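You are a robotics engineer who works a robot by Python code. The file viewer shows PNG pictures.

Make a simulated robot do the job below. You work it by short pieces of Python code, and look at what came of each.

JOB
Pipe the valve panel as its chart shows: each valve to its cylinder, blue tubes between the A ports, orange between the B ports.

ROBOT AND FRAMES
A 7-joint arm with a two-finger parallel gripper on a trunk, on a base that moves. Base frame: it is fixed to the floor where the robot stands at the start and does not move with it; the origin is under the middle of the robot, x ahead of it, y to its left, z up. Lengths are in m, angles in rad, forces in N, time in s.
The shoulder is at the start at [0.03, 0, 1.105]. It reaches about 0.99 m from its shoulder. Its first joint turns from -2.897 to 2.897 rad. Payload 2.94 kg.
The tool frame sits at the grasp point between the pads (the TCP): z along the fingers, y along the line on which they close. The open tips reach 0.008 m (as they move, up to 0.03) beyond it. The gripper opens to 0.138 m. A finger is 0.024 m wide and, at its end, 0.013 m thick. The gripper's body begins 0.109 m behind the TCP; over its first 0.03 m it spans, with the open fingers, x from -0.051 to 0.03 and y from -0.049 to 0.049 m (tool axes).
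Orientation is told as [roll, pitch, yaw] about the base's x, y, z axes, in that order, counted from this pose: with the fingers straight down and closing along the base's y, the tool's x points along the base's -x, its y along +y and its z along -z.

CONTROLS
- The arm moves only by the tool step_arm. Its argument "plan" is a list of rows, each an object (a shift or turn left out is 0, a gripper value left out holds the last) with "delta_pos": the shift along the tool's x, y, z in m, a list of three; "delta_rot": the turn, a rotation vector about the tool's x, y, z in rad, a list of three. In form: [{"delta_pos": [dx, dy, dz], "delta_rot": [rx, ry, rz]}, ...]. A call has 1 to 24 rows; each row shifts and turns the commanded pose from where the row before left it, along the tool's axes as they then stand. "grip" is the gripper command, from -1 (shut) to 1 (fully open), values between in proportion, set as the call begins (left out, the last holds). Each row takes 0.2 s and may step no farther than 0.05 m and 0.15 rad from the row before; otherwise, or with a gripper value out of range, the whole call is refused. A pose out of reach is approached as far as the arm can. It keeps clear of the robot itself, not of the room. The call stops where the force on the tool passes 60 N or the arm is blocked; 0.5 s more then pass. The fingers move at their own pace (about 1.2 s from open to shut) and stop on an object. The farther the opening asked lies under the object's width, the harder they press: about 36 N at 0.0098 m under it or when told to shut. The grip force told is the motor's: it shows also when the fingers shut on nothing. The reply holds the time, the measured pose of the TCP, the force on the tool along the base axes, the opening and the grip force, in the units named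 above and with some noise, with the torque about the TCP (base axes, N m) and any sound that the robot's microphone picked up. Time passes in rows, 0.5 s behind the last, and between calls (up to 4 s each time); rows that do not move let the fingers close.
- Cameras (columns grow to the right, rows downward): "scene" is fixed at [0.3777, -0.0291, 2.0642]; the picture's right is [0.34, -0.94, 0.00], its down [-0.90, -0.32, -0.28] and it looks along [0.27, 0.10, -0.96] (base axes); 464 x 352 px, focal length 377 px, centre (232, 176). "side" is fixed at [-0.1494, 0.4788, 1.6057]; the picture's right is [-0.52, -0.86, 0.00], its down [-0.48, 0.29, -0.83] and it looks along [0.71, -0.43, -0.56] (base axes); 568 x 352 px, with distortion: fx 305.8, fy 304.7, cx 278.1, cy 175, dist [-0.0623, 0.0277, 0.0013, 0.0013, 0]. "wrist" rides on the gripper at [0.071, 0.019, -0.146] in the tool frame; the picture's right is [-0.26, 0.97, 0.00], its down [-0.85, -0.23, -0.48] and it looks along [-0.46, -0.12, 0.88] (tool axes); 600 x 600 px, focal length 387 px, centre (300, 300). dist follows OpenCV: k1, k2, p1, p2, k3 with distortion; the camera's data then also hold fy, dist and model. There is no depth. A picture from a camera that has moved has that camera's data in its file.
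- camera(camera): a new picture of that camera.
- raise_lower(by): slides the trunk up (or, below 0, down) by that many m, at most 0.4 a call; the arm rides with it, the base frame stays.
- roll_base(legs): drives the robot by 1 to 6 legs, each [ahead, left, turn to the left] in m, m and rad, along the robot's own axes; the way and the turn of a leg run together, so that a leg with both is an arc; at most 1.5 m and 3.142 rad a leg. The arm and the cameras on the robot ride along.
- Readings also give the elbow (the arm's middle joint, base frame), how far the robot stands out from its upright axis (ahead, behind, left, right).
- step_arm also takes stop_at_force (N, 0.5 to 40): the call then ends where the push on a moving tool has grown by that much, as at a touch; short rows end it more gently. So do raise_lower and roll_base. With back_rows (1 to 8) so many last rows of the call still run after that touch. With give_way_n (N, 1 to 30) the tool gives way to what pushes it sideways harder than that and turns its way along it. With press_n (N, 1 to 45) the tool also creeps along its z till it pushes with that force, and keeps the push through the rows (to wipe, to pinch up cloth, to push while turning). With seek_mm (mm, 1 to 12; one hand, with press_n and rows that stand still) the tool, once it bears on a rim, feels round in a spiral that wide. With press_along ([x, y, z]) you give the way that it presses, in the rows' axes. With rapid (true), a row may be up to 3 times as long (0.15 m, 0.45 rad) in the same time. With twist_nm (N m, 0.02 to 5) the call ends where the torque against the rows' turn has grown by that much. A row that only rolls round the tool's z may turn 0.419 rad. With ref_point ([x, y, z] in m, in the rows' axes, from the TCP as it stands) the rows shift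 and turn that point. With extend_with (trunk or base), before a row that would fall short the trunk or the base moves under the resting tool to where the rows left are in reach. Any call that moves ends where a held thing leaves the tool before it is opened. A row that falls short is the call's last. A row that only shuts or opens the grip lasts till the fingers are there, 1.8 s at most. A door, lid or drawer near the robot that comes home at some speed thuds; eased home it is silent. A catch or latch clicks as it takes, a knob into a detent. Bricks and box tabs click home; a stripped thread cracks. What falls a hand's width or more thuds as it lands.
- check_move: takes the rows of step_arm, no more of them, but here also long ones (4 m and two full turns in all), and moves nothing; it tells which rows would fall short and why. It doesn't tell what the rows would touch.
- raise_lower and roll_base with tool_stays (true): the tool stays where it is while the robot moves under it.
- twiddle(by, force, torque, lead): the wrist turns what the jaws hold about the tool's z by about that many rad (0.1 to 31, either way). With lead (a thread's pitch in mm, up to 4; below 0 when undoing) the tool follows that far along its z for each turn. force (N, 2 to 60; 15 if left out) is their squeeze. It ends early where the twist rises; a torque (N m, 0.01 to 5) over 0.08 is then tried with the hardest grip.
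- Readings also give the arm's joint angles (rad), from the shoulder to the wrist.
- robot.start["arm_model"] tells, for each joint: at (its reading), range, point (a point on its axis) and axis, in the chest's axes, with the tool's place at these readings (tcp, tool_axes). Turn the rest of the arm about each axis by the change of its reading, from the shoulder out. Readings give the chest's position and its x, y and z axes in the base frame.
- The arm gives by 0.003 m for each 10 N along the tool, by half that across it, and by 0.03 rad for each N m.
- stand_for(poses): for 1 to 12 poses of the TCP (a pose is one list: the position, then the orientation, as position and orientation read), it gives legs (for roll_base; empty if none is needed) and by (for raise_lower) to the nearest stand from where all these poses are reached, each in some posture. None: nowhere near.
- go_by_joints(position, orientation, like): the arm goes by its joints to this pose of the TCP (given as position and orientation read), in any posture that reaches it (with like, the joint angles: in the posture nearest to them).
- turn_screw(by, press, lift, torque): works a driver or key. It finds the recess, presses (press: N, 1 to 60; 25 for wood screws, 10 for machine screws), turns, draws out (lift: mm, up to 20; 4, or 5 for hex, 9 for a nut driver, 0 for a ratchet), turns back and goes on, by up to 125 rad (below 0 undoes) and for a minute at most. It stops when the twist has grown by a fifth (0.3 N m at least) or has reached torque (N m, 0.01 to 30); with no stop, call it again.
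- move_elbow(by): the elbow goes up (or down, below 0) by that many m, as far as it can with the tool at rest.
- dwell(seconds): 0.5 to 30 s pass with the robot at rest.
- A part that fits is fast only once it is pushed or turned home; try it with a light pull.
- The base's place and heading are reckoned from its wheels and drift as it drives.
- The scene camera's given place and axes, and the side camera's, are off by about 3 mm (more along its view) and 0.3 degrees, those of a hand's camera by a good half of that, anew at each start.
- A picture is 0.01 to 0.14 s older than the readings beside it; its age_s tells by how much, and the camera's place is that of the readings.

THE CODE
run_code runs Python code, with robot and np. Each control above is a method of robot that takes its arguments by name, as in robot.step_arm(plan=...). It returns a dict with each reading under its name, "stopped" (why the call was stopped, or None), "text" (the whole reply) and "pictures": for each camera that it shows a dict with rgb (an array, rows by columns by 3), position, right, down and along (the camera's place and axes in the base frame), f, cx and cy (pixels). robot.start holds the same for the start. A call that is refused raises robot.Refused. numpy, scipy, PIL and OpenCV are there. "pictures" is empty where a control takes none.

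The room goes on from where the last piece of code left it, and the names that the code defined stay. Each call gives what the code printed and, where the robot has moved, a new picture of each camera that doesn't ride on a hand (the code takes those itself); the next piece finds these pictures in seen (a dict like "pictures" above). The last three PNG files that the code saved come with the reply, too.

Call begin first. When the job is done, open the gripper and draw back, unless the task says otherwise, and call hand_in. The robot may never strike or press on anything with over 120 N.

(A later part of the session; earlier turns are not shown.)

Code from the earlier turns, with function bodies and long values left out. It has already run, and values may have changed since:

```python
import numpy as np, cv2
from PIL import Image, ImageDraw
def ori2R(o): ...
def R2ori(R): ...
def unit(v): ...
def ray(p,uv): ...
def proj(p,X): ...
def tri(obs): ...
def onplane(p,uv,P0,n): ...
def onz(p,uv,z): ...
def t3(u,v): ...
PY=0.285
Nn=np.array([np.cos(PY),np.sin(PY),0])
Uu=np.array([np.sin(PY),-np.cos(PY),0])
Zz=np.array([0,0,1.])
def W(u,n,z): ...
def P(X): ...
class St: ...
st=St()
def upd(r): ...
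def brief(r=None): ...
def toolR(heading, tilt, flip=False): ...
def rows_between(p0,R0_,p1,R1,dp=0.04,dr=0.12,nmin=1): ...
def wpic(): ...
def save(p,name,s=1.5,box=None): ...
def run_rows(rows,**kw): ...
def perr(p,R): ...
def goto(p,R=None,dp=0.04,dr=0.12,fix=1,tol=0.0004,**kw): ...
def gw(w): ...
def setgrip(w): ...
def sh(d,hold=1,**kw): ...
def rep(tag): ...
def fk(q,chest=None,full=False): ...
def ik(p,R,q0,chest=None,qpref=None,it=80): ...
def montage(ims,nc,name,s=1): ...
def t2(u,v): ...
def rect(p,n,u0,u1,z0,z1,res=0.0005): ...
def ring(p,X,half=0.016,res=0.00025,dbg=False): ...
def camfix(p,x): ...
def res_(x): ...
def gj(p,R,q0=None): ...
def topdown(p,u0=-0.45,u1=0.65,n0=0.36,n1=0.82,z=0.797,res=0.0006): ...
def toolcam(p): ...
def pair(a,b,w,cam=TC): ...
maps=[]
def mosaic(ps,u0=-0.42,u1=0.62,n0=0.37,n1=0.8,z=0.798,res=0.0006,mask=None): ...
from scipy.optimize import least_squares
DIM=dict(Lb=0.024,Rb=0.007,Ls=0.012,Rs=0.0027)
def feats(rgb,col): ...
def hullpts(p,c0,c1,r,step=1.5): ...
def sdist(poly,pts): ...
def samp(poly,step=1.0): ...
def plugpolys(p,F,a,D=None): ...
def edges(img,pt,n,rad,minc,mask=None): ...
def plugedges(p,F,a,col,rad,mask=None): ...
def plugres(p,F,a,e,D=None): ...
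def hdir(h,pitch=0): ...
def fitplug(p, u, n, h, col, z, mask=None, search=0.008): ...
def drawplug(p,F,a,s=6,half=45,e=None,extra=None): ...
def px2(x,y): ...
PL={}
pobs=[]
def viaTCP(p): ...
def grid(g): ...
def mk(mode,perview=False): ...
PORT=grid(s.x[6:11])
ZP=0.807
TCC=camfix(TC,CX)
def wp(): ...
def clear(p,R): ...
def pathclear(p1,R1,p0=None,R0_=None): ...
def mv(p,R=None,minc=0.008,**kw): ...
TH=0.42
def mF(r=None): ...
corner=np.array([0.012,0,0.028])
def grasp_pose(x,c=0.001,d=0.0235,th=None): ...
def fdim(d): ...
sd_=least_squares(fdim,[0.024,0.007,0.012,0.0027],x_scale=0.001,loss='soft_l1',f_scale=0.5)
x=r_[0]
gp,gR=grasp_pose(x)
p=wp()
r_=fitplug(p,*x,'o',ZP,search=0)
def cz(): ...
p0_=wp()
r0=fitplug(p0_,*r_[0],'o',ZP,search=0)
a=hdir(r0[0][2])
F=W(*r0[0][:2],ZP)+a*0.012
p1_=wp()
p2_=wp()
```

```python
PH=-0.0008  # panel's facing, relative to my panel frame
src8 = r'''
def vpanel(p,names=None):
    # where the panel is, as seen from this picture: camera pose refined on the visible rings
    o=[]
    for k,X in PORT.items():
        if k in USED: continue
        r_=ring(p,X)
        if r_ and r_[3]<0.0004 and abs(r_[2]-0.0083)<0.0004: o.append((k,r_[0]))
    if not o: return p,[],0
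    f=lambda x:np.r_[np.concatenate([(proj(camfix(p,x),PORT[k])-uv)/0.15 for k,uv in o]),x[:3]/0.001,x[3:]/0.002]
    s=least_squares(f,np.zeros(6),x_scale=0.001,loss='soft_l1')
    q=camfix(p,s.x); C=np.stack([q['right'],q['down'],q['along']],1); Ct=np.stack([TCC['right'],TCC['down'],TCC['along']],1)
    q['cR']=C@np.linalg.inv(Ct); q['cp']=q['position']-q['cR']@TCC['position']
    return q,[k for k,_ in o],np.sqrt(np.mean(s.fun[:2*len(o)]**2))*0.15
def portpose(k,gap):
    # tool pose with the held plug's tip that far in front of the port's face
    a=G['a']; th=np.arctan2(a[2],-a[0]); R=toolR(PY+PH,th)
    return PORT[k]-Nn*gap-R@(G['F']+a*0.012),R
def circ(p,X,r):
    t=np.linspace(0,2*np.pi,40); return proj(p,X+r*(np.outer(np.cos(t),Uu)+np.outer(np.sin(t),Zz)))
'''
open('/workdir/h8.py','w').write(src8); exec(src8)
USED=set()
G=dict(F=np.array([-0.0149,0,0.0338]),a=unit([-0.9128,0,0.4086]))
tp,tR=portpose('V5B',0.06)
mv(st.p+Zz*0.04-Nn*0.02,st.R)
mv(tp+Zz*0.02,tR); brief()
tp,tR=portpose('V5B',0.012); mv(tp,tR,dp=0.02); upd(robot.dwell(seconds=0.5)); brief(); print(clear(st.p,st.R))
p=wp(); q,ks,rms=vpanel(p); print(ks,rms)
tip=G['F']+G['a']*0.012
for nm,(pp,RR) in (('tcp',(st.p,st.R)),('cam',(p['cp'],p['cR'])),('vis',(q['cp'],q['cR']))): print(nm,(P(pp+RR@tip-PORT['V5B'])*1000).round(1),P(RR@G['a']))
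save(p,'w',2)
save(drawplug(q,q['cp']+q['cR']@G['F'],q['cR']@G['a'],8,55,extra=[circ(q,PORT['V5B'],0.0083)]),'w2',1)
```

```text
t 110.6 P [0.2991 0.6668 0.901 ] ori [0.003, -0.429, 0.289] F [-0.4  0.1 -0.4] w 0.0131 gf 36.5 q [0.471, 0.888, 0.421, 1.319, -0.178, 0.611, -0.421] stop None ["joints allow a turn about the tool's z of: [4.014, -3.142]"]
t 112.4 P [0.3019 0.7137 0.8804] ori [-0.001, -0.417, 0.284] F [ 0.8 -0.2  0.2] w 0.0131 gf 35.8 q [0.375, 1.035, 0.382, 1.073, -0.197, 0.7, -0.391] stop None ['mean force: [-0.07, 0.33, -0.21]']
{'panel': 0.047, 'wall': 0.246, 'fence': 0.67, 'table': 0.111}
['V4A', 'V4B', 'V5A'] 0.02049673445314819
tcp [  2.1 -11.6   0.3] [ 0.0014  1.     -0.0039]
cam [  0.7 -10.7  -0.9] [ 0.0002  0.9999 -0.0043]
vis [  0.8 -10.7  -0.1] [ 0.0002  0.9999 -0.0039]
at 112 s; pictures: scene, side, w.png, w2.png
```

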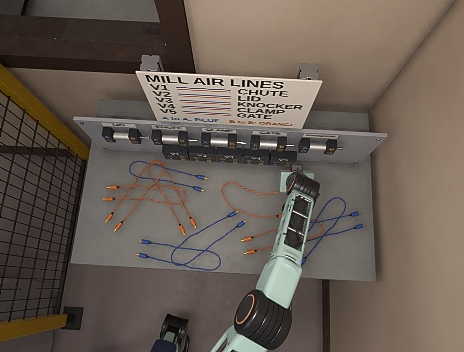

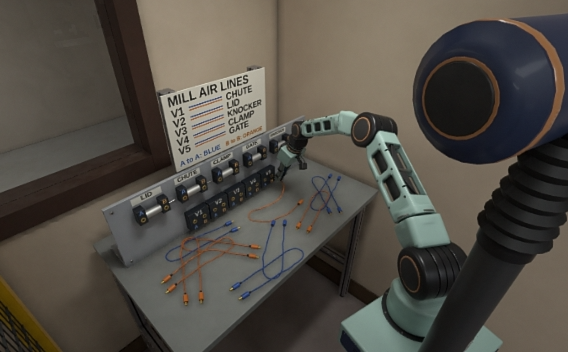

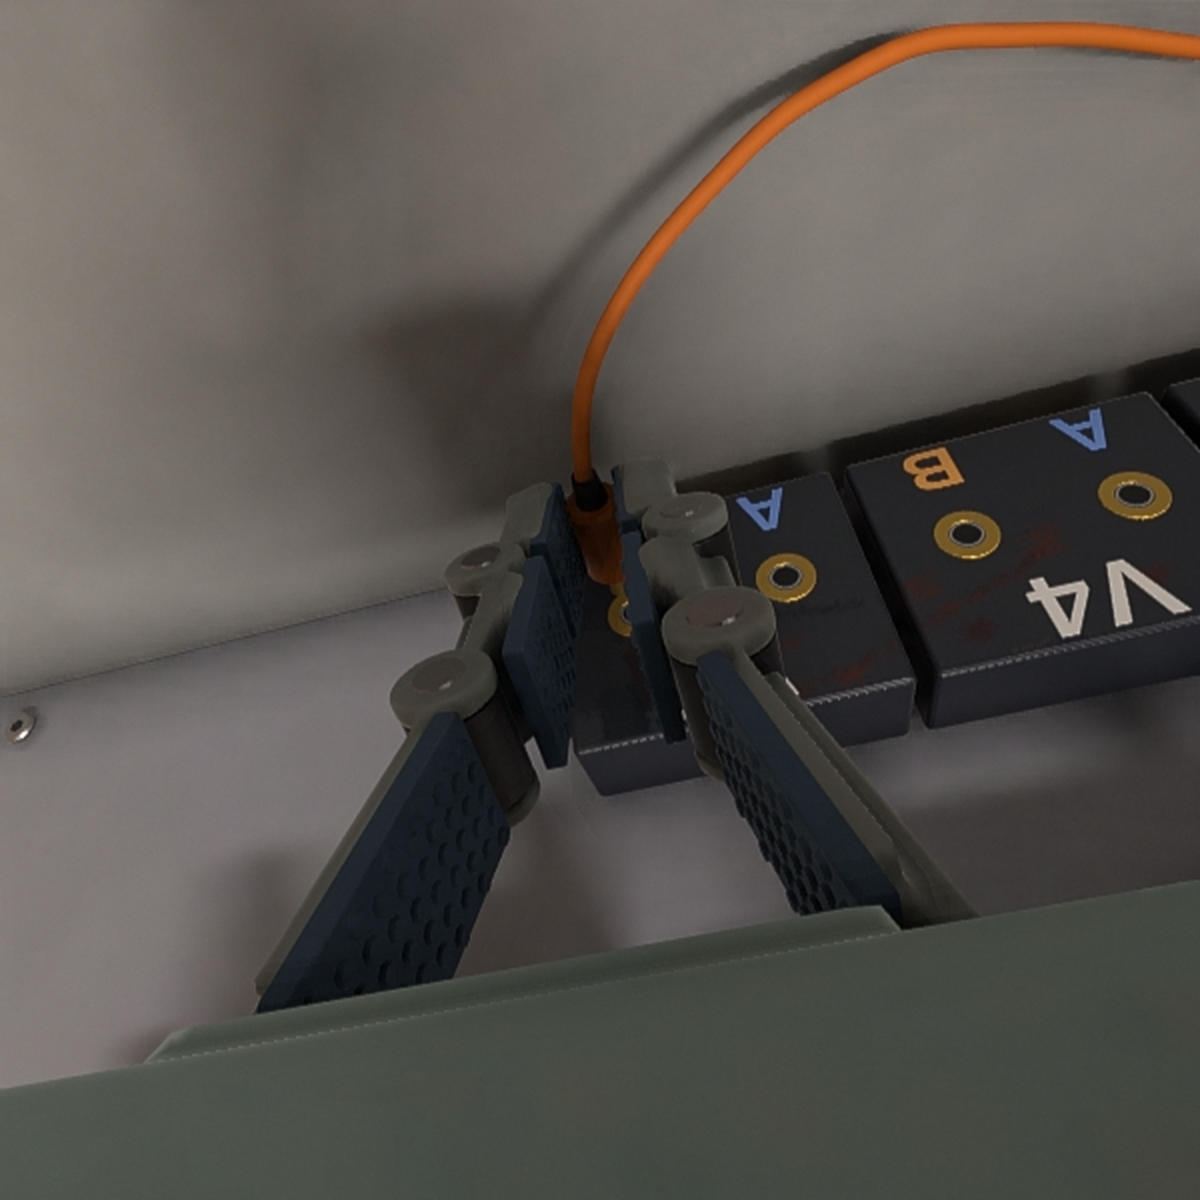

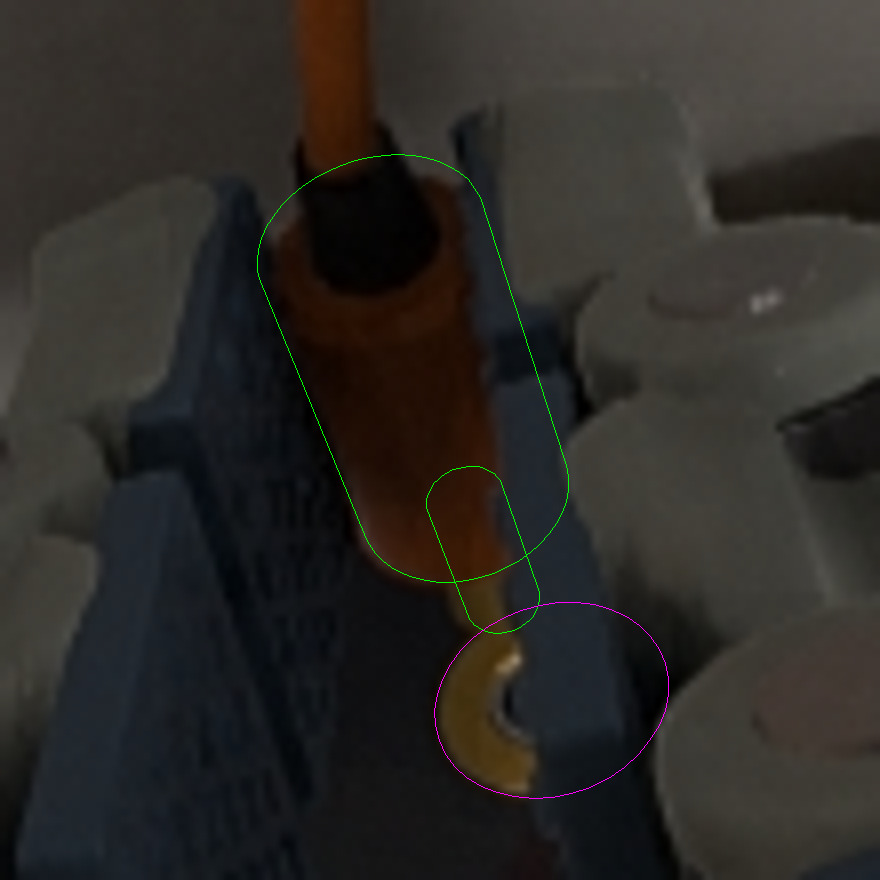

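```python
def tiperr(k,show=True):
    p=wp(); q,ks,rms=vpanel(p); tip=G['F']+G['a']*0.012
    et=P(st.p+st.R@tip-PORT[k]); ev=P(q['cp']+q['cR']@tip-PORT[k])
    if show: print(' tip tcp',(et*1000).round(1),'vis',(ev*1000).round(1),len(ks),'rings; F',mF().round(1),'w',st.last['grip_width'])
    return ev,et,q
def line(d,step=0.001,hold=0,**kw):
    d=np.array(d); n=int(max(1,np.ceil(np.linalg.norm(d)/step-1e-6)))
    return upd(robot.step_arm(plan=[{'delta_pos':(st.R.T@d/n).tolist()}]*n+[{}]*hold,**kw))
line(W(-0.0008,0.0075,0),0.002,3); ev,et,q=tiperr('V5B')
for i in range(3):
    if np.hypot(ev[0],ev[2])<0.0006: break
    line(W(-ev[0],0,-ev[2])*0.7,0.002,3); ev,et,q=tiperr('V5B')
r=line(W(0,0.018,0),0.001,0,stop_at_force=6); print(r['text'])
upd(robot.dwell(seconds=0.5)); ev,et,q=tiperr('V5B')
save(drawplug(q,q['cp']+q['cR']@G['F'],q['cR']@G['a'],8,55,extra=[circ(q,PORT['V5B'],0.0083)]),'w2',1)
```

```text
tip tcp [-1.2 -3.6  1.9] vis [-1.5 -3.6  1.2] 3 rings; F [ 0.5  0.2 -0.1] w 0.0131
 tip tcp [ 0.2 -5.8  1.2] vis [-0.5 -3.5 -0. ] 3 rings; F [-0.2  0.1 -0.1] w 0.0131
time: 117.9
position: [0.7848, -0.0838, 0.8805]
orientation: [-0.001, -0.415, 0.284]
ft_force: [-0.8, 0.3, 1.7]
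ft_torque: [0.0, -0.02, 0.01]
grip_width: 0.0131
grasp_force: 35.5
joint angles: [0.342, 1.082, 0.375, 0.97, -0.197, 0.752, -0.387]
elbow: [0.3457, -0.1006, 1.2458]
joints allow a turn about the tool's z of: [3.84, -2.967]
trunk travel left (down, up): [-0.324, 0.129]
robot x, y, heading: [-0.0028, -0.0003, -0.003]
stands out: [0.811, 0.283, 0.283, 0.283]
chest position: [-0.0005, -0.0007, 1.1049]
chest axes: [[1.0, 0.0001, 0.0003], [-0.0001, 1.0, 0.0], [-0.0003, 0.0, 1.0]]
stopped in row 13: the force on the tool changed by as much as was asked; the commanded pose now lies on the row's line, as far along as the tool got
 tip tcp [1.2 4.2 0.3] vis [-0.3  5.2  0. ] 3 rings; F [-0.2 -0.6  1.1] w 0.0131
at 118 s; pictures: scene, side, w2.png
```

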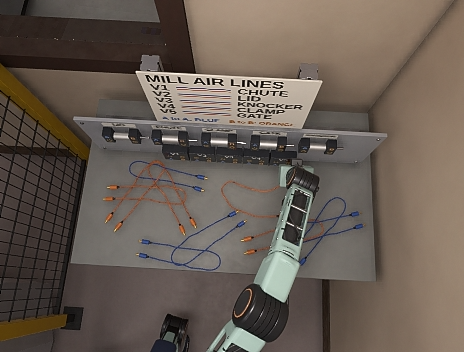

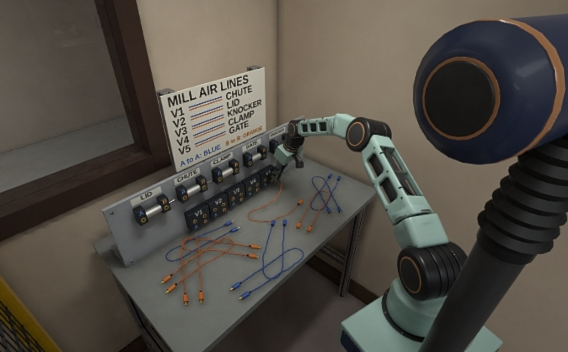

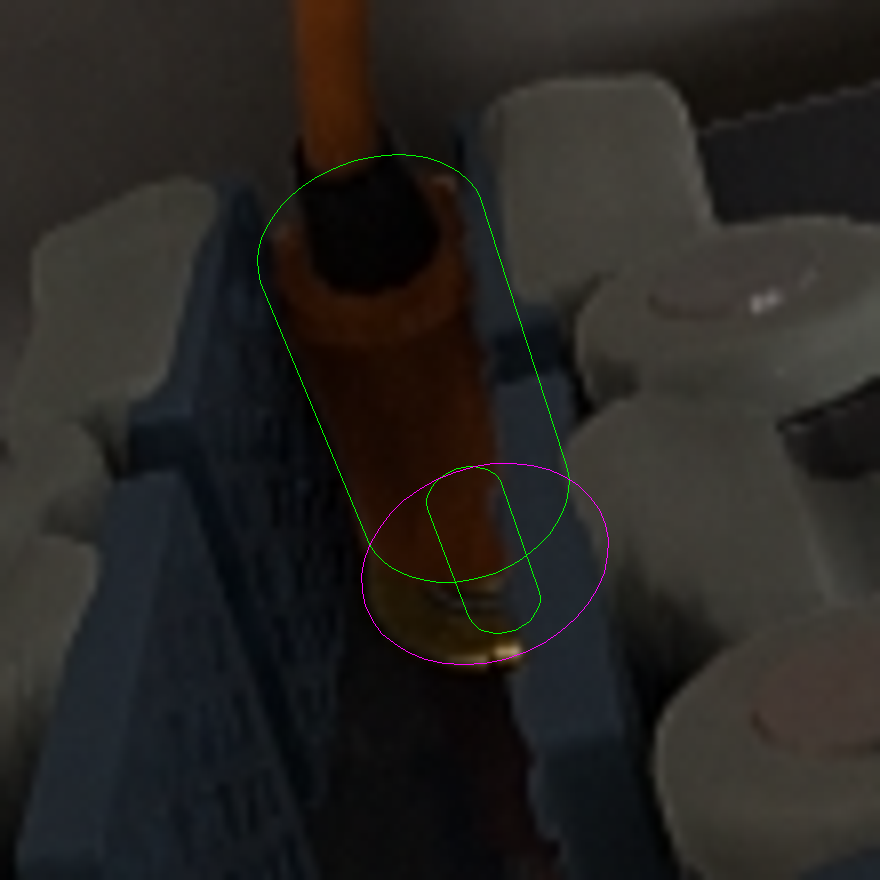

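```python
for i in range(10):
    r=line(W(0,0.0015,0),0.0015,3); ev,et,q=tiperr('V5B')
    ex=[l for l in r['text'].split('\n') if 'sound' in l or 'click' in l or 'stopped' in l or 'heard' in l]
    if ex: print(ex)
    if mF()[1]<-22 or r['stopped']: break
print(r['text'])
save(drawplug(q,q['cp']+q['cR']@G['F'],q['cR']@G['a'],8,55,extra=[circ(q,PORT['V5B'],0.0083)]),'w2',1)
```

```text
tip tcp [1.3 4.3 0.5] vis [-0.3  5.2  0. ] 3 rings; F [ 0.3 -3.1  1.8] w 0.0131
 tip tcp [1.3 4.3 0.3] vis [-0.3  5.2 -0. ] 3 rings; F [ 0.1 -6.   1.5] w 0.0131
 tip tcp [-0.2  6.4  0. ] vis [-0.3  6.1 -0.1] 3 rings; F [-0.2 -9.1  3.4] w 0.0131
 tip tcp [ 0.1  5.4 -0.4] vis [-0.1  6.6 -0.7] 3 rings; F [ -1.2 -10.3   3.5] w 0.0129
 tip tcp [ 0.2  5.8 -0.5] vis [-0.   6.7 -0.6] 3 rings; F [ -1.9 -11.6   2.3] w 0.0129
 tip tcp [ 1.  10.   0.1] vis [-0.1 10.2 -0.7] 3 rings; F [-1.6 -9.1  2.2] w 0.0129
['heard: snap']
 tip tcp [ 0.  10.8 -0.7] vis [-0.1 11.2 -0.8] 3 rings; F [ -2.3 -10.9   2. ] w 0.0129
 tip tcp [ 0.  10.7 -0.7] vis [-0.1 11.2 -0.8] 3 rings; F [ -2.4 -12.8   2.4] w 0.0129
 tip tcp [ 0.  10.8 -0.7] vis [-0.1 11.1 -0.7] 3 rings; F [ -2.3 -14.1   2.8] w 0.0129
 tip tcp [ 0.2 10.8 -0.8] vis [-0.  11.1 -0.8] 3 rings; F [ -2.5 -18.1   4. ] w 0.0129
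time: 127.3
position: [0.7915, -0.0809, 0.8803]
orientation: [0.003, -0.391, 0.284]
ft_force: [-18.6, -3.0, 4.3]
mean force: [-18.03, -2.68, 4.05]
ft_torque: [-0.05, 0.41, 0.05]
grip_width: 0.0129
grasp_force: 35.4
joint angles: [0.316, 1.133, 0.37, 0.862, -0.201, 0.833, -0.387]
elbow: [0.3577, -0.0961, 1.2267]
joints allow a turn about the tool's z of: [3.84, -2.793]
trunk travel left (down, up): [-0.324, 0.129]
robot x, y, heading: [-0.0029, -0.0003, -0.003]
stands out: [0.817, 0.283, 0.283, 0.283]
chest position: [-0.0015, -0.0, 1.1047]
chest axes: [[1.0, -0.0001, 0.0022], [0.0001, 1.0, 0.0002], [-0.0022, -0.0002, 1.0]]
at 127 s; pictures: scene, side, w2.png
```

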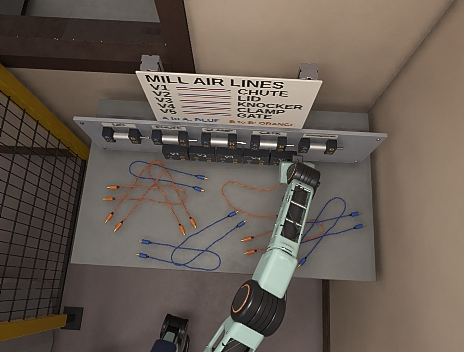

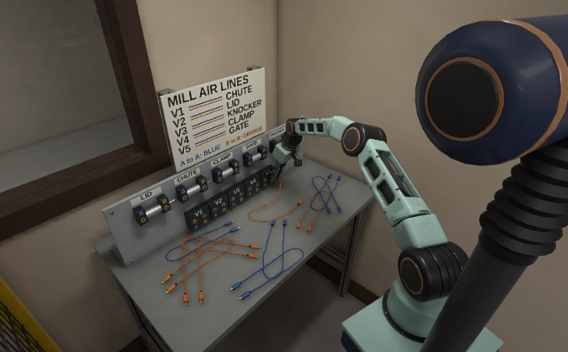

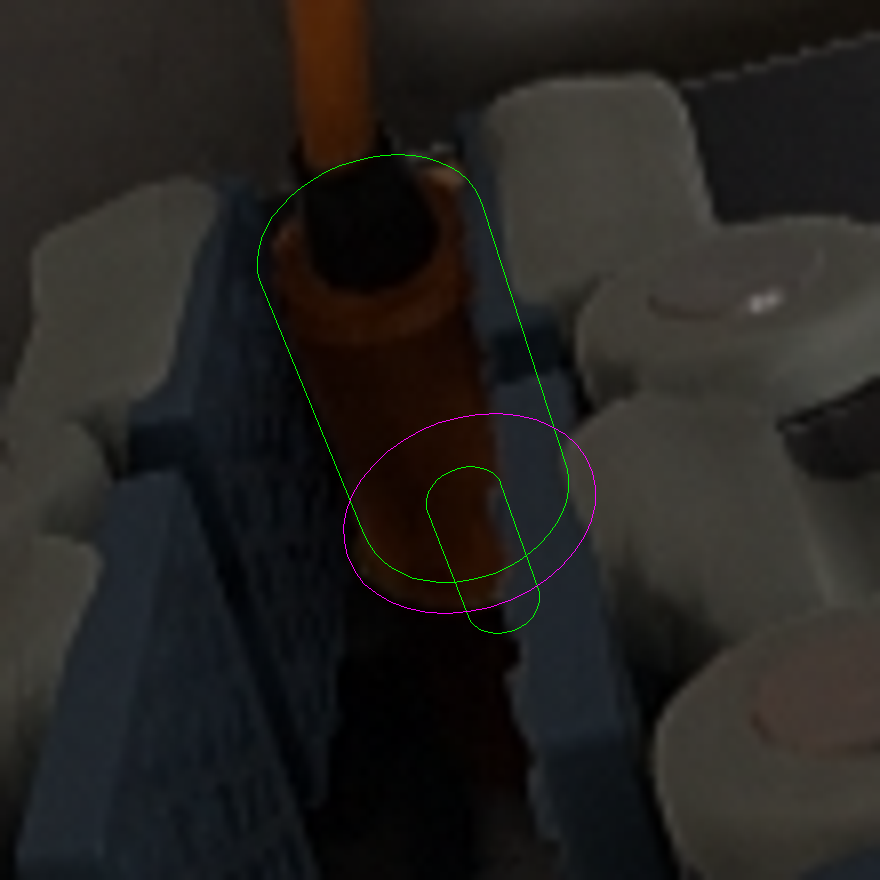

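```python
for i in range(8):
    r=line(W(0,-0.002,0),0.002,3); ev,et,q=tiperr('V5B')
    if mF()[1]>2.5: break
line(W(0,0.0015,0),0.002,3); tiperr('V5B')
setgrip(0.028); brief(); tiperr('V5B')
line(W(0,-0.012,0.03),0.01,1); line(W(0,-0.05,0.02),0.02,2); brief()
USED.add('V5B')
p=wp(); save(p,'w',2)
```

```text
tip tcp [ 0.1 10.8 -0.8] vis [-0.  11.1 -0.8] 3 rings; F [ -2.3 -16.2   4.7] w 0.0129
 tip tcp [ 0.1 10.8 -0.7] vis [ 0.  11.  -0.7] 3 rings; F [ -1.1 -12.7   3.6] w 0.0129
 tip tcp [ 0.2 10.8 -0.7] vis [-0.  11.1 -0.8] 3 rings; F [-0.4 -8.2  1.5] w 0.0129
 tip tcp [ 0.1 10.8 -0.7] vis [ 0.  11.  -0.6] 3 rings; F [-0.1 -3.6  1. ] w 0.0129
 tip tcp [ 0.1 10.7 -0.7] vis [-0.1 11.1 -0.7] 3 rings; F [ 0.6  0.2 -0.3] w 0.0129
 tip tcp [ 0.1  9.4 -0.5] vis [-0.  11.  -0.6] 3 rings; F [ 2.1  6.  -1.8] w 0.0129
 tip tcp [ 0.1  9.4 -0.4] vis [-0.  10.9 -0.5] 3 rings; F [ 1.9  3.  -0.4] w 0.0129
t 134.2 P [0.2999 0.7337 0.8793] ori [-0.004, -0.417, 0.284] F [-0.1 -0.2  0.4] w 0.0275 gf 0.1 q [0.332, 1.093, 0.37, 0.949, -0.197, 0.757, -0.382] stop None ['mean force: [1.56, -0.42, 0.02]', "joints allow a turn about the tool's z of: [3.84, -2.967]"]
 tip tcp [ 0.2  8.4 -0.8] vis [-1.2 10.1 -0.6] 2 rings; F [0.8 1.4 0. ] w 0.0275
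t 136.6 P [0.3    0.6759 0.929 ] ori [-0.004, -0.417, 0.284] F [-0.2 -0.1 -0.6] w 0.028 gf 0.0 q [0.442, 0.866, 0.401, 1.258, -0.164, 0.688, -0.407] stop None ['mean force: [-0.67, 0.05, -0.16]', "joints allow a turn about the tool's z of: [4.014, -2.967]"]
at 137 s; pictures: scene, side, w.png
```

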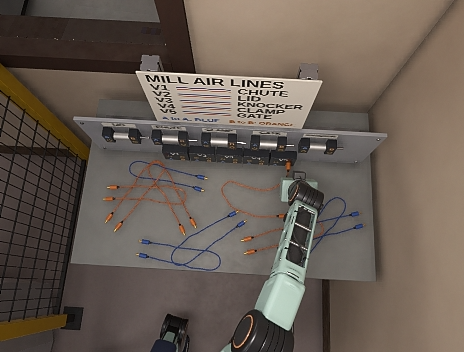

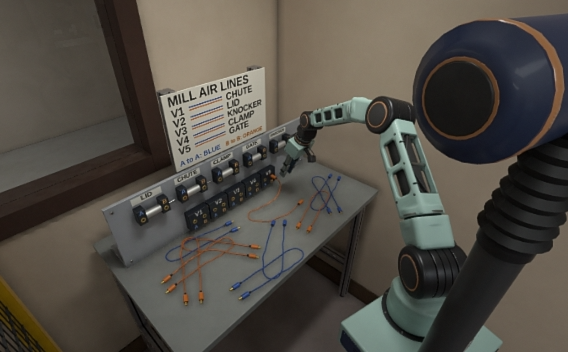

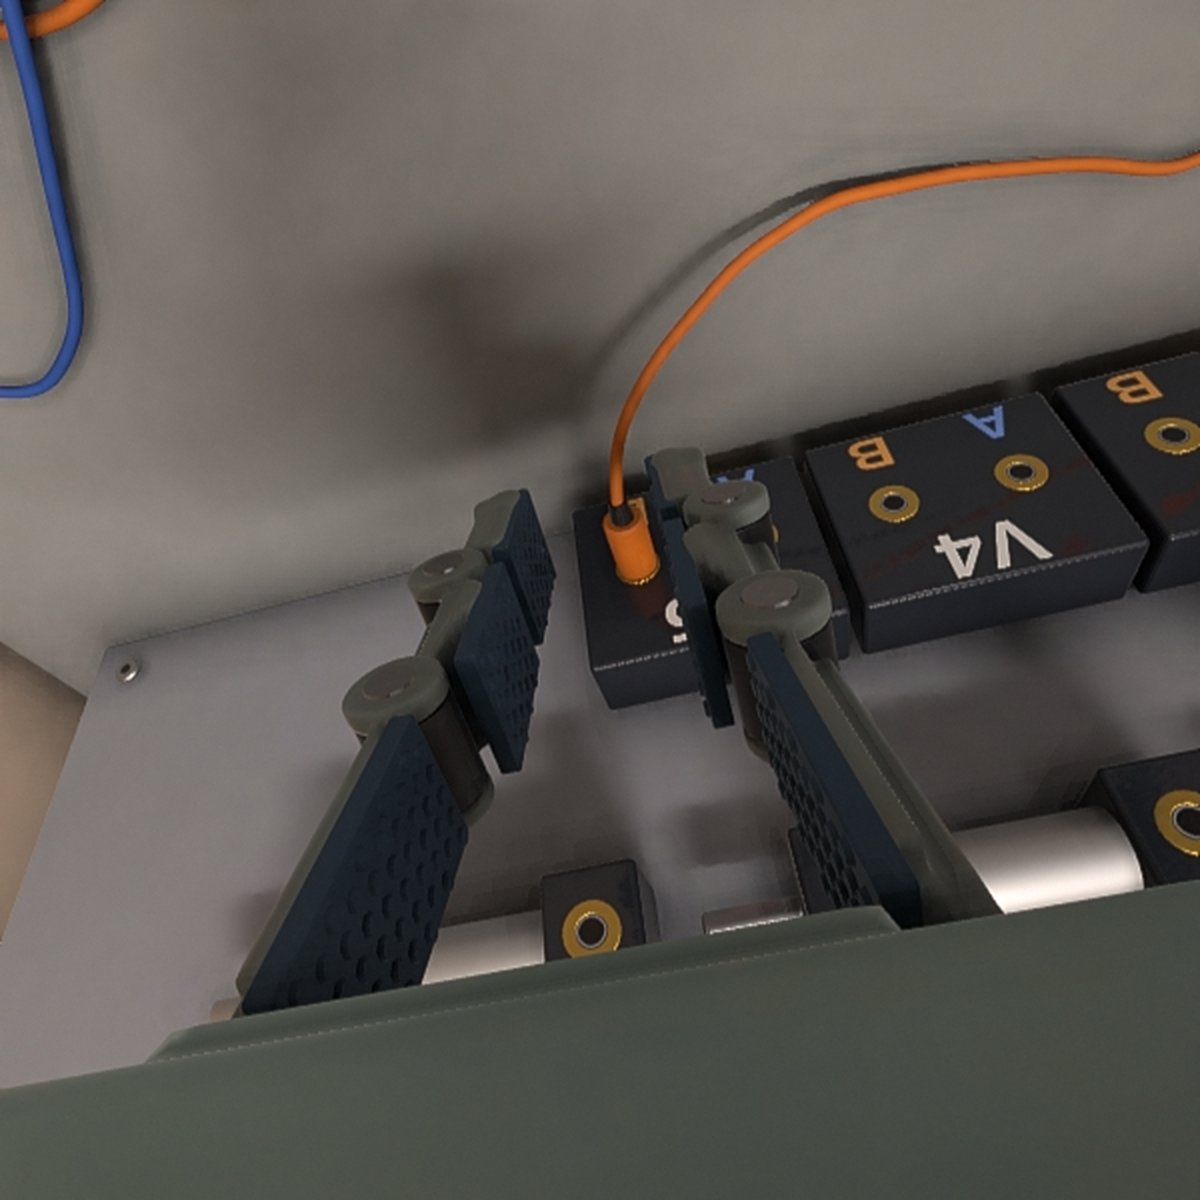

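```python
src9 = r'''
def heading_now():
    y=st.R[:,1]; return np.arctan2(-(y@Nn),-(y@Uu))*-1 if False else np.arctan2(-(np.cross(y,Zz)@Uu),np.cross(y,Zz)@Nn)
def cpos(): return P(st.p+st.R@corner)
def mvc(u,n,z,h=None,th=None,**kw):
    # move the fingers' low corner there; turn the short way unless the wrist can't
    h=heading_now() if h is None else h; R=toolR(PY+h,TH if th is None else th)
    return mv(W(u,n,z)-R@corner,R,**kw)
def heard(r): return [l for l in r['text'].split('\n') if l.startswith('heard')]
def crop(p,box=(240,190,380,350),s=4): return np.array(Image.fromarray(p['rgb']).crop(box).resize(((box[2]-box[0])*s,(box[3]-box[1])*s),Image.BICUBIC))
def bright(im,t=110):
    m=np.percentile(im.mean(2),75); g=min(1,np.log(t/255)/np.log(max(m,8)/255)); return (255*(im/255.)**g).astype(np.uint8)
LOG=[]
def hover(name,zt=0.93,w=0.032,dh=0,search=0.01):
    x=PL[name].copy(); gp,gR=grasp_pose(x+[0,0,dh]); c=P(gp+gR@corner)
    print('clear at grasp',clear(gp,gR),'hover',clear(gp+Zz*0.035,gR))
    if min(clear(gp,gR).values())<0.008: raise Exception('no room')
    c0=cpos(); h0=heading_now()
    if c0[2]<zt-0.01 or c0[1]>0.68: mvc(c0[0],min(c0[1],0.65),max(zt,c0[2]))
    setgrip(w)
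    if abs(x[2]+dh-h0)>0.5: mvc((c0[0]+c[0])/2*0.8+0.02,0.6,zt+0.02,(x[2]+dh+h0)/2)
    mvc(c[0],c[1],0.88,x[2]+dh); mvc(c[0],c[1],0.836,x[2]+dh); upd(robot.dwell(seconds=0.5))
    p=wp(); r_=fitplug(p,*x,name[0],ZP,search=search)
    if r_ is None: save(p,'w',1.5); raise Exception('plug not found')
    print('hover fit',r_[0],'moved',((r_[0]-x)*[1000,1000,57.3]).round(1),'rms %.2f'%r_[2],len(r_[1][0]),len(r_[1][1]),'q',st.q)
    a=hdir(r_[0][2]); LOG.append(bright(drawplug(p,W(*r_[0][:2],ZP)+a*0.012,a,4,75,r_[1])))
    if r_[2]>0.9 or len(r_[1][0])<45: save(p,'w',1.5); raise Exception('poor fit')
    PL[name]=r_[0]; return p
def grab(name,d=0.0235):
    global G
    x=PL[name]; gp,gR=grasp_pose(x,d=d)
    mv(gp+Zz*0.008,gR,dp=0.015)
    for i in range(6):
        upd(robot.dwell(seconds=0.5)); p=wp(); r_=fitplug(p,*x,name[0],ZP,search=0)
        if r_ is None or r_[2]>0.9: save(p,'w',1.5); raise Exception('lost the plug')
        x=r_[0]; a=hdir(x[2]); F=W(*x[:2],ZP)+a*0.012; Ft=p['cR'].T@(F-p['cp']); at=p['cR'].T@a
        C=p['cp']+p['cR']@corner; zc=0.65*cpos()[2]+0.35*C[2]; b=np.cross(Zz,a)
        ea=(F-C)@a-d; eb=(F-a*0.016-C)@b; ez=0.8014-zc
        print('  along %.1f side %.1f height %.1f yaw %.1f'%(ea*1e3,eb*1e3,(zc-0.8)*1e3,np.degrees(at[1])),'F',mF().round(1))
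        if abs(ea)<0.0016 and abs(eb)<0.0015 and -0.001<ez<0.0011 and mF()[2]<2.5: break
        g=1 if i==0 else 0.7
        dz=ez*g+(0.0007 if i==0 else 0)+(0.001 if mF()[2]>2.5 else 0)
        line(a*ea*g*(abs(ea)>0.0007)+b*eb*g*(abs(eb)>0.0007)+Zz*dz,0.003,2)
    else:
        if not(abs(ea)<0.003 and abs(eb)<0.003 and abs(ez)<0.002): raise Exception('not settled')
    PL[name]=x
    setgrip(0); upd(robot.dwell(seconds=0.5)); w=st.last['grip_width']
    line(Zz*0.03,0.01,2); p=wp(); w2=st.last['grip_width']
    G=dict(F=np.array([Ft[0],0,Ft[2]]),a=unit([at[0],0,at[2]]),name=name); G['F0']=G['F'].copy()
    print('held',w,w2,G['F'],G['a'])
    Fw=p['cp']+p['cR']@G['F']; LOG.append(bright(drawplug(p,Fw,p['cR']@G['a'],8,38)[:600,:600]))
    if not(0.0115<w2<0.0142): raise Exception('odd width')
    return p
def carry(k,zt=None):
    tp,tR=portpose(k,0.06); c=P(tp+tR@corner); c0=cpos(); h0=heading_now()
    zt=zt or max(0.89,c[2])
    mvc(c0[0],c0[1],0.875 if zt<0.9 else 0.9,dp=0.025)
    if abs(h0)>0.6: mvc((c0[0]+c[0])/2,max(0.6,min(0.64,(c0[1]+c[1])/2)),zt,h0/2,dp=0.025)
    mv(tp+Zz*(zt-c[2])*0.5,tR,dp=0.025)
    tp,tR=portpose(k,0.009); mv(tp,tR,dp=0.015); upd(robot.dwell(seconds=0.5)); print('at',k,'q',st.q,clear(st.p,st.R))
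def est(k,show=True):
    ev,et,q=tiperr(k,False); p=wp(); tip=G['F']+G['a']*0.012
    _,ks,_=vpanel(q)
    return ev,et,q
def tiperr(k,show=True):
    p=wp(); q,ks,rms=vpanel(p); tip=G['F']+G['a']*0.012
    et=P(st.p+st.R@tip-PORT[k]); ev=P(q['cp']+q['cR']@tip-PORT[k])
    if not ks: ev=(ev+et)/2
    if show: print(' tip tcp',(et*1000).round(1),'vis',(ev*1000).round(1),len(ks),'rings; F',mF().round(1),'w',st.last['grip_width'],heard(st.last))
    return ev,et,q
def logport(q,k): LOG.append(bright(drawplug(q,q['cp']+q['cR']@G['F'],q['cR']@G['a'],6,50,extra=[circ(q,PORT[k],0.0083)])))
def align(k,gap=0.004,tol=0.0007):
    ev,et,q=tiperr(k); logport(q,k)
    for i in range(6):
        if np.hypot(ev[0],ev[2])<tol and -gap-0.002<ev[1]<-0.0015: break
        g=1 if i==0 else 0.65
        line(W(-ev[0]*g,(-gap-ev[1])*g,-ev[2]*g),0.002,3); ev,et,q=tiperr(k)
    return ev
def push(k):
    snap=False
    r=line(W(0,0.013,0),0.001,0,stop_at_force=6); upd(robot.dwell(seconds=0.5)); ev,et,q=tiperr(k)
    if ev[1]<0.003: logport(q,k); raise Exception('not entered')
    for i in range(14):
        r=line(W(0,0.002,0),0.001,3); snap|=bool(heard(r)); ev,et,q=tiperr(k); f=mF()
        if r['stopped']: raise Exception(r['stopped'])
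        if (snap and f[1]<-14) or f[1]<-24: break
    logport(q,k)
    if not snap: raise Exception('no snap')
    return ev
def release(k):
    line(W(0,mF()[1]*0.00042,0),0.002,3); d0=tiperr(k)[0]
    for i in range(8):
        if mF()[1]>3: break
        line(W(0,-0.0015,0),0.0015,3); ev,et,q=tiperr(k)
    else: raise Exception('no pull felt')
    ev=tiperr(k,False)[0]; pull=mF()[1]
    if ev[1]<d0[1]-0.0015: raise Exception('came out')
    line(W(0,pull*0.00035,0),0.002,2); setgrip(0.027); USED.add(k); DONE[k]=G['name']
    line(W(0,-0.012,0.03),0.01,1); line(W(0,-0.05,0.02),0.02,2)
    p=wp(); LOG.append(bright(crop(p,(235,200,385,350)))); print('DONE',k,G['name'],'pull',pull.round(1))
def show():
    if LOG: montage([l[:600,:600] for l in LOG],3,'log'); LOG.clear()
'''
open('/workdir/h9.py','w').write(src9); exec(src9)
DONE={'V5B':'o1a'}
for k in PL:
    xs=[o[3] for o in pobs if o[1]==k]
    if xs: PL[k]=np.mean(xs,0)
print(heading_now(),cpos())
try:
    hover('b5a'); grab('b5a')
finally: show()
```

```text
-0.0026200846447760806 [0.3002 0.6763 0.8985]
clear at grasp {'panel': 0.102, 'wall': 0.06, 'fence': 0.757, 'table': 0.062} hover {'panel': 0.102, 'wall': 0.06, 'fence': 0.757, 'table': 0.097}
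hover fit [ 0.5327  0.6116 -1.2914] moved [-2.1 -1.7  0.1] rms 0.40 88 23 q [ 0.281  1.196 -0.197  0.731 -0.103  0.897  0.737]
  along 1.0 side -0.7 height 8.4 yaw 0.5 F [ 0.2  0.4 -0.2]
  along -3.6 side -1.0 height 1.4 yaw 0.2 F [ 0.4 -1.3  2.1]
  along -0.3 side -1.2 height 2.4 yaw 0.2 F [0.9 1.1 2.5]
  along -0.9 side 0.0 height 1.8 yaw 0.4 F [-0.5  0.3  1.1]
held 0.013 0.013 [-0.0111  0.      0.0317] [-0.9133  0.      0.4073]
at 151 s; pictures: scene, side, log.png
```

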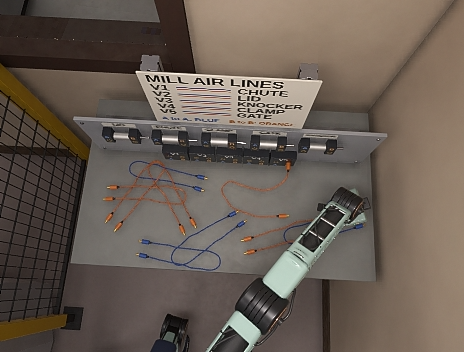

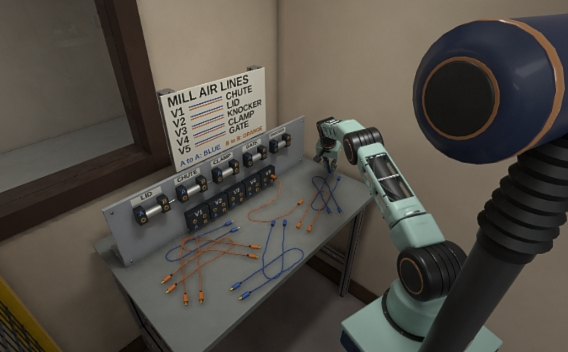

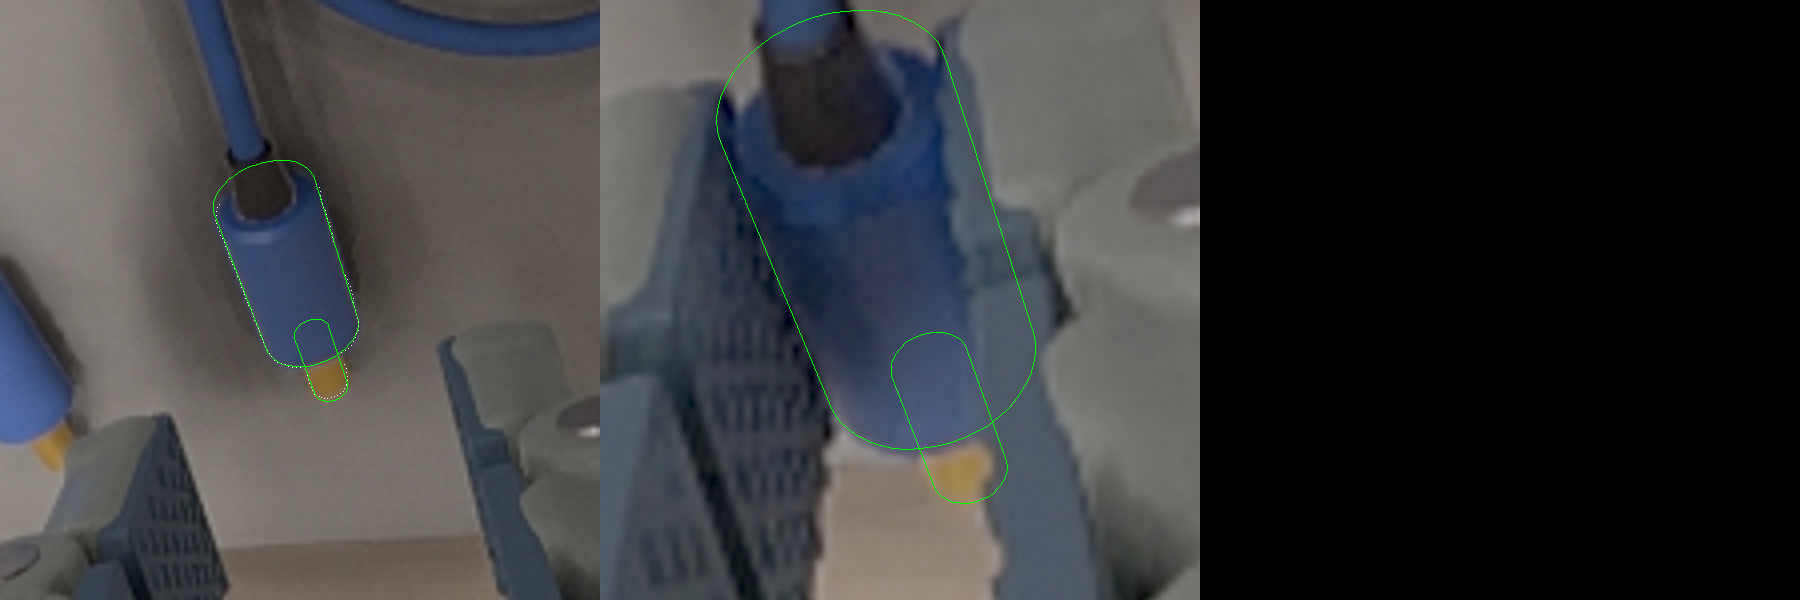

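```python
try:
    carry('V5A'); align('V5A'); push('V5A'); release('V5A')
finally: show()
```

```text
at V5A q [ 0.311  1.004  0.368  1.136 -0.215  0.656 -0.305] {'panel': 0.037, 'wall': 0.292, 'fence': 0.624, 'table': 0.11}
 tip tcp [-1.6 -6.5 -0.8] vis [-1.  -6.  -0.7] 3 rings; F [-0.   0.2 -0.4] w 0.0133 []
 tip tcp [ 0.4 -4.8 -0.5] vis [-0.2 -4.  -0.9] 2 rings; F [ 0.  -0.3 -0.4] w 0.0133 []
 tip tcp [ 0.5 -4.8 -0.5] vis [-0.2 -4.  -0.8] 2 rings; F [-0.   0.2 -0.2] w 0.0133 []
 tip tcp [ 0.4 -4.3  1.2] vis [ 0.3 -4.1  0.6] 2 rings; F [ 0.5 -0.1 -0.3] w 0.0133 []
 tip tcp [0.3 4.1 0.7] vis [0.  5.  0.9] 2 rings; F [-2.3 -1.  -0.6] w 0.0127 []
 tip tcp [0.4 4.  0.6] vis [0.  5.  0.9] 2 rings; F [-2.8 -2.3  0.6] w 0.0127 []
 tip tcp [0.1 3.5 1.1] vis [0.1 5.5 1. ] 2 rings; F [-3.9 -8.3  0.7] w 0.0127 []
 tip tcp [0.3 4.  1.1] vis [0.1 6.  0.8] 2 rings; F [-3.4 -9.7  1.1] w 0.0127 []
 tip tcp [1.  5.3 1.2] vis [0.2 6.5 1. ] 2 rings; F [ -3.4 -11.6   1. ] w 0.0127 []
 tip tcp [-0.2  9.   0.8] vis [0.2 9.8 0.8] 2 rings; F [-3.6 -9.5  0.4] w 0.0127 ['heard: snap']
 tip tcp [-0.2  9.5  0.8] vis [ 0.1 10.5  0.7] 2 rings; F [ -4.  -13.1   1.9] w 0.0127 []
 tip tcp [1.6 9.1 1.2] vis [ 0.1 10.7  0.5] 2 rings; F [ -3.9 -15.4   1.6] w 0.0127 []
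 tip tcp [1.6 8.9 1.2] vis [ 0.1 10.5  0.7] 2 rings; F [-1.9 -2.2 -1.9] w 0.0127 []
 tip tcp [1.6 9.  1.3] vis [ 0.1 10.6  0.7] 2 rings; F [-2.7 -0.7 -0.7] w 0.0127 []
 tip tcp [1.4 9.3 1.3] vis [ 0.2 10.3  0.8] 2 rings; F [-1.4  3.7 -1.7] w 0.0127 []
DONE V5A b5a pull 3.7
at 179 s; pictures: scene, side, log.png
```

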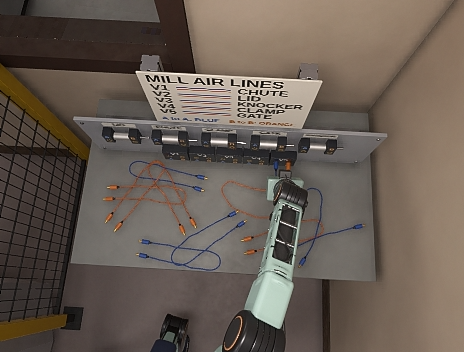

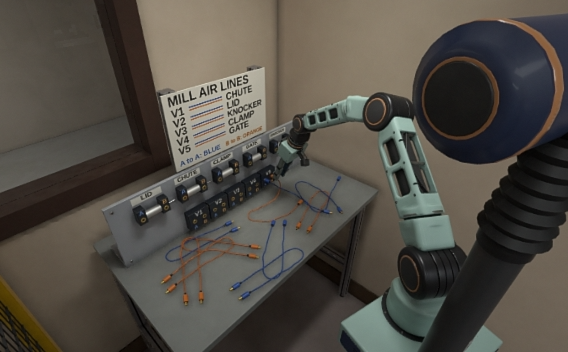

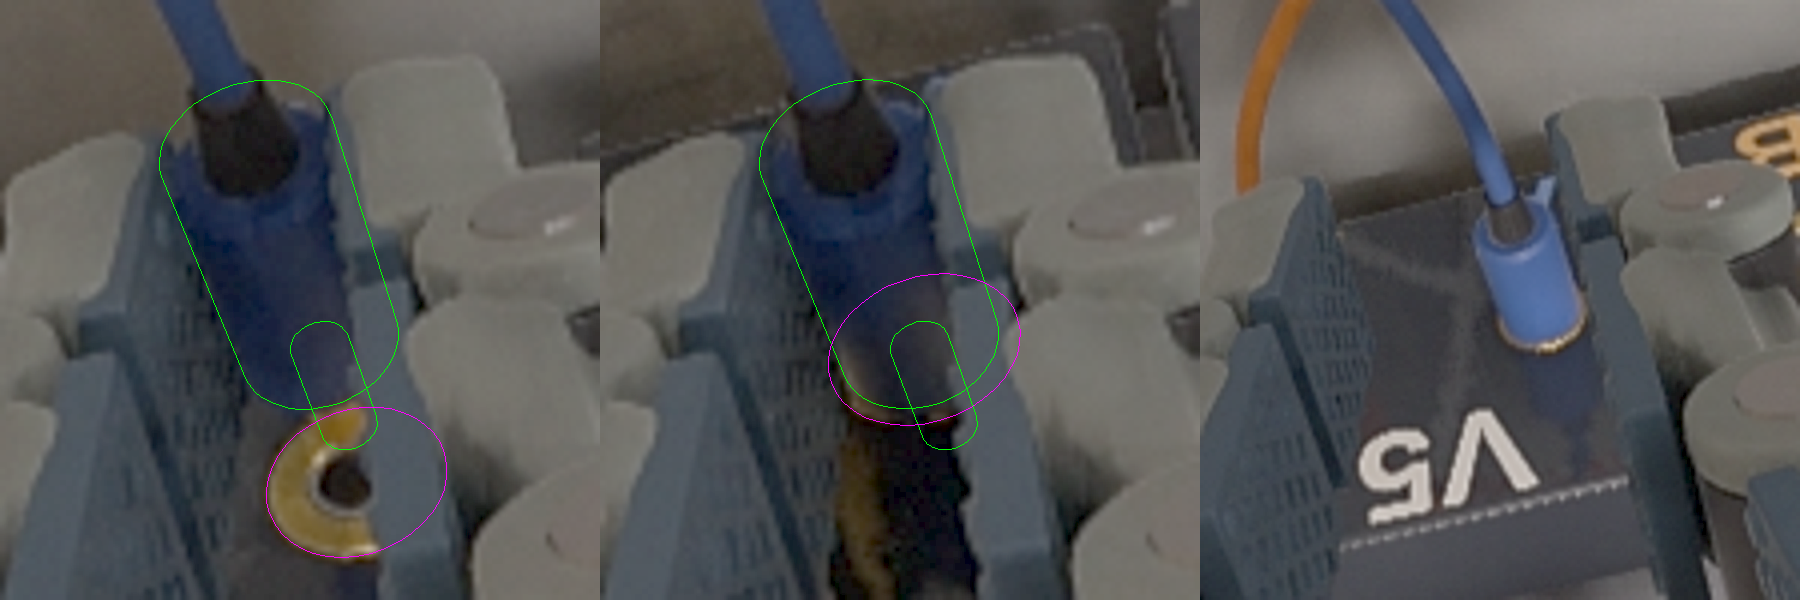

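```python
def do(name,k,**kw):
    try:
        hover(name,**kw); grab(name); carry(k); align(k); push(k); release(k)
    finally: show()
do('o2a','V4B')
```

```text
clear at grasp {'panel': 0.168, 'wall': 0.226, 'fence': 0.588, 'table': 0.062} hover {'panel': 0.178, 'wall': 0.226, 'fence': 0.588, 'table': 0.097}
hover fit [0.1765 0.5094 1.9079] moved [ 0.3  1.5 -0.2] rms 0.42 99 22 q [ 0.721  1.084  0.887  1.368 -0.459  1.271 -2.053]
  along 0.9 side 1.8 height 9.7 yaw 0.1 F [-0.2 -0.  -0.1]
  along -1.5 side 0.3 height 2.8 yaw 0.1 F [ 0.2 -0.3 -0.2]
  along -0.9 side 1.2 height 1.3 yaw 0.1 F [ 0.4 -0.1 -0.2]
held 0.0134 0.0134 [-0.0108  0.      0.0323] [-0.914   0.      0.4058]
at V4B q [ 0.211  0.937  0.286  1.25  -0.15   0.585 -0.265] {'panel': 0.04, 'wall': 0.338, 'fence': 0.577, 'table': 0.109}
 tip tcp [-0.6 -9.3 -2. ] vis [-1.7 -8.8 -1.6] 3 rings; F [ 0.5  0.2 -0.2] w 0.0134 []
 tip tcp [ 0.1 -4.4 -1.5] vis [-0.4 -4.4 -1.1] 3 rings; F [0.3 0.2 0. ] w 0.0134 []
 tip tcp [ 1.1 -4.2  1.3] vis [-0.3 -4.3  0.2] 3 rings; F [ 0.2 -0.1  0.1] w 0.0134 []
 tip tcp [0.7 5.3 0.3] vis [0.5 5.6 0. ] 3 rings; F [ 0.5 -0.7  1.7] w 0.0134 []
 tip tcp [0.5 5.3 0.2] vis [0.5 5.4 0.2] 3 rings; F [ 0.4 -1.9  0.5] w 0.0134 []
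 tip tcp [0.4 5.6 0.2] vis [0.5 5.7 0.2] 3 rings; F [ 0.4 -7.1  2.3] w 0.0134 []
 tip tcp [ 0.9  5.9 -0.1] vis [0.4 6.9 0.1] 3 rings; F [  0.  -10.2   1.1] w 0.0134 []
 tip tcp [ 0.9  6.4 -0. ] vis [0.5 7.2 0.3] 3 rings; F [  0.9 -11.5   1.1] w 0.0134 []
 tip tcp [ 0.3 11.3  0.1] vis [ 0.4 11.2  0.2] 3 rings; F [ 0.  -9.4  2.8] w 0.0134 ['heard: snap']
 tip tcp [ 0.3 11.2 -0. ] vis [ 0.4 11.2  0.3] 2 rings; F [ -0.1 -13.7   3.6] w 0.0134 []
 tip tcp [ 0.1 11.5 -0.3] vis [ 0.1 11.7 -0.4] 2 rings; F [ -0.3 -17.    3.7] w 0.013 []
 tip tcp [ 0.1 11.5 -0.2] vis [ 0.1 11.9 -0.3] 2 rings; F [ 1.6 -2.8 -0.3] w 0.013 []
 tip tcp [ 0.1 11.4 -0.2] vis [ 0.1 11.6 -0.2] 2 rings; F [ 2.4 -0.5 -1.1] w 0.013 []
 tip tcp [ 1.2 10.8  0. ] vis [ 0.2 11.2  0.1] 2 rings; F [ 2.6  3.6 -1.3] w 0.013 []
DONE V4B o2a pull 3.6
at 220 s; pictures: scene, side, log.png
```

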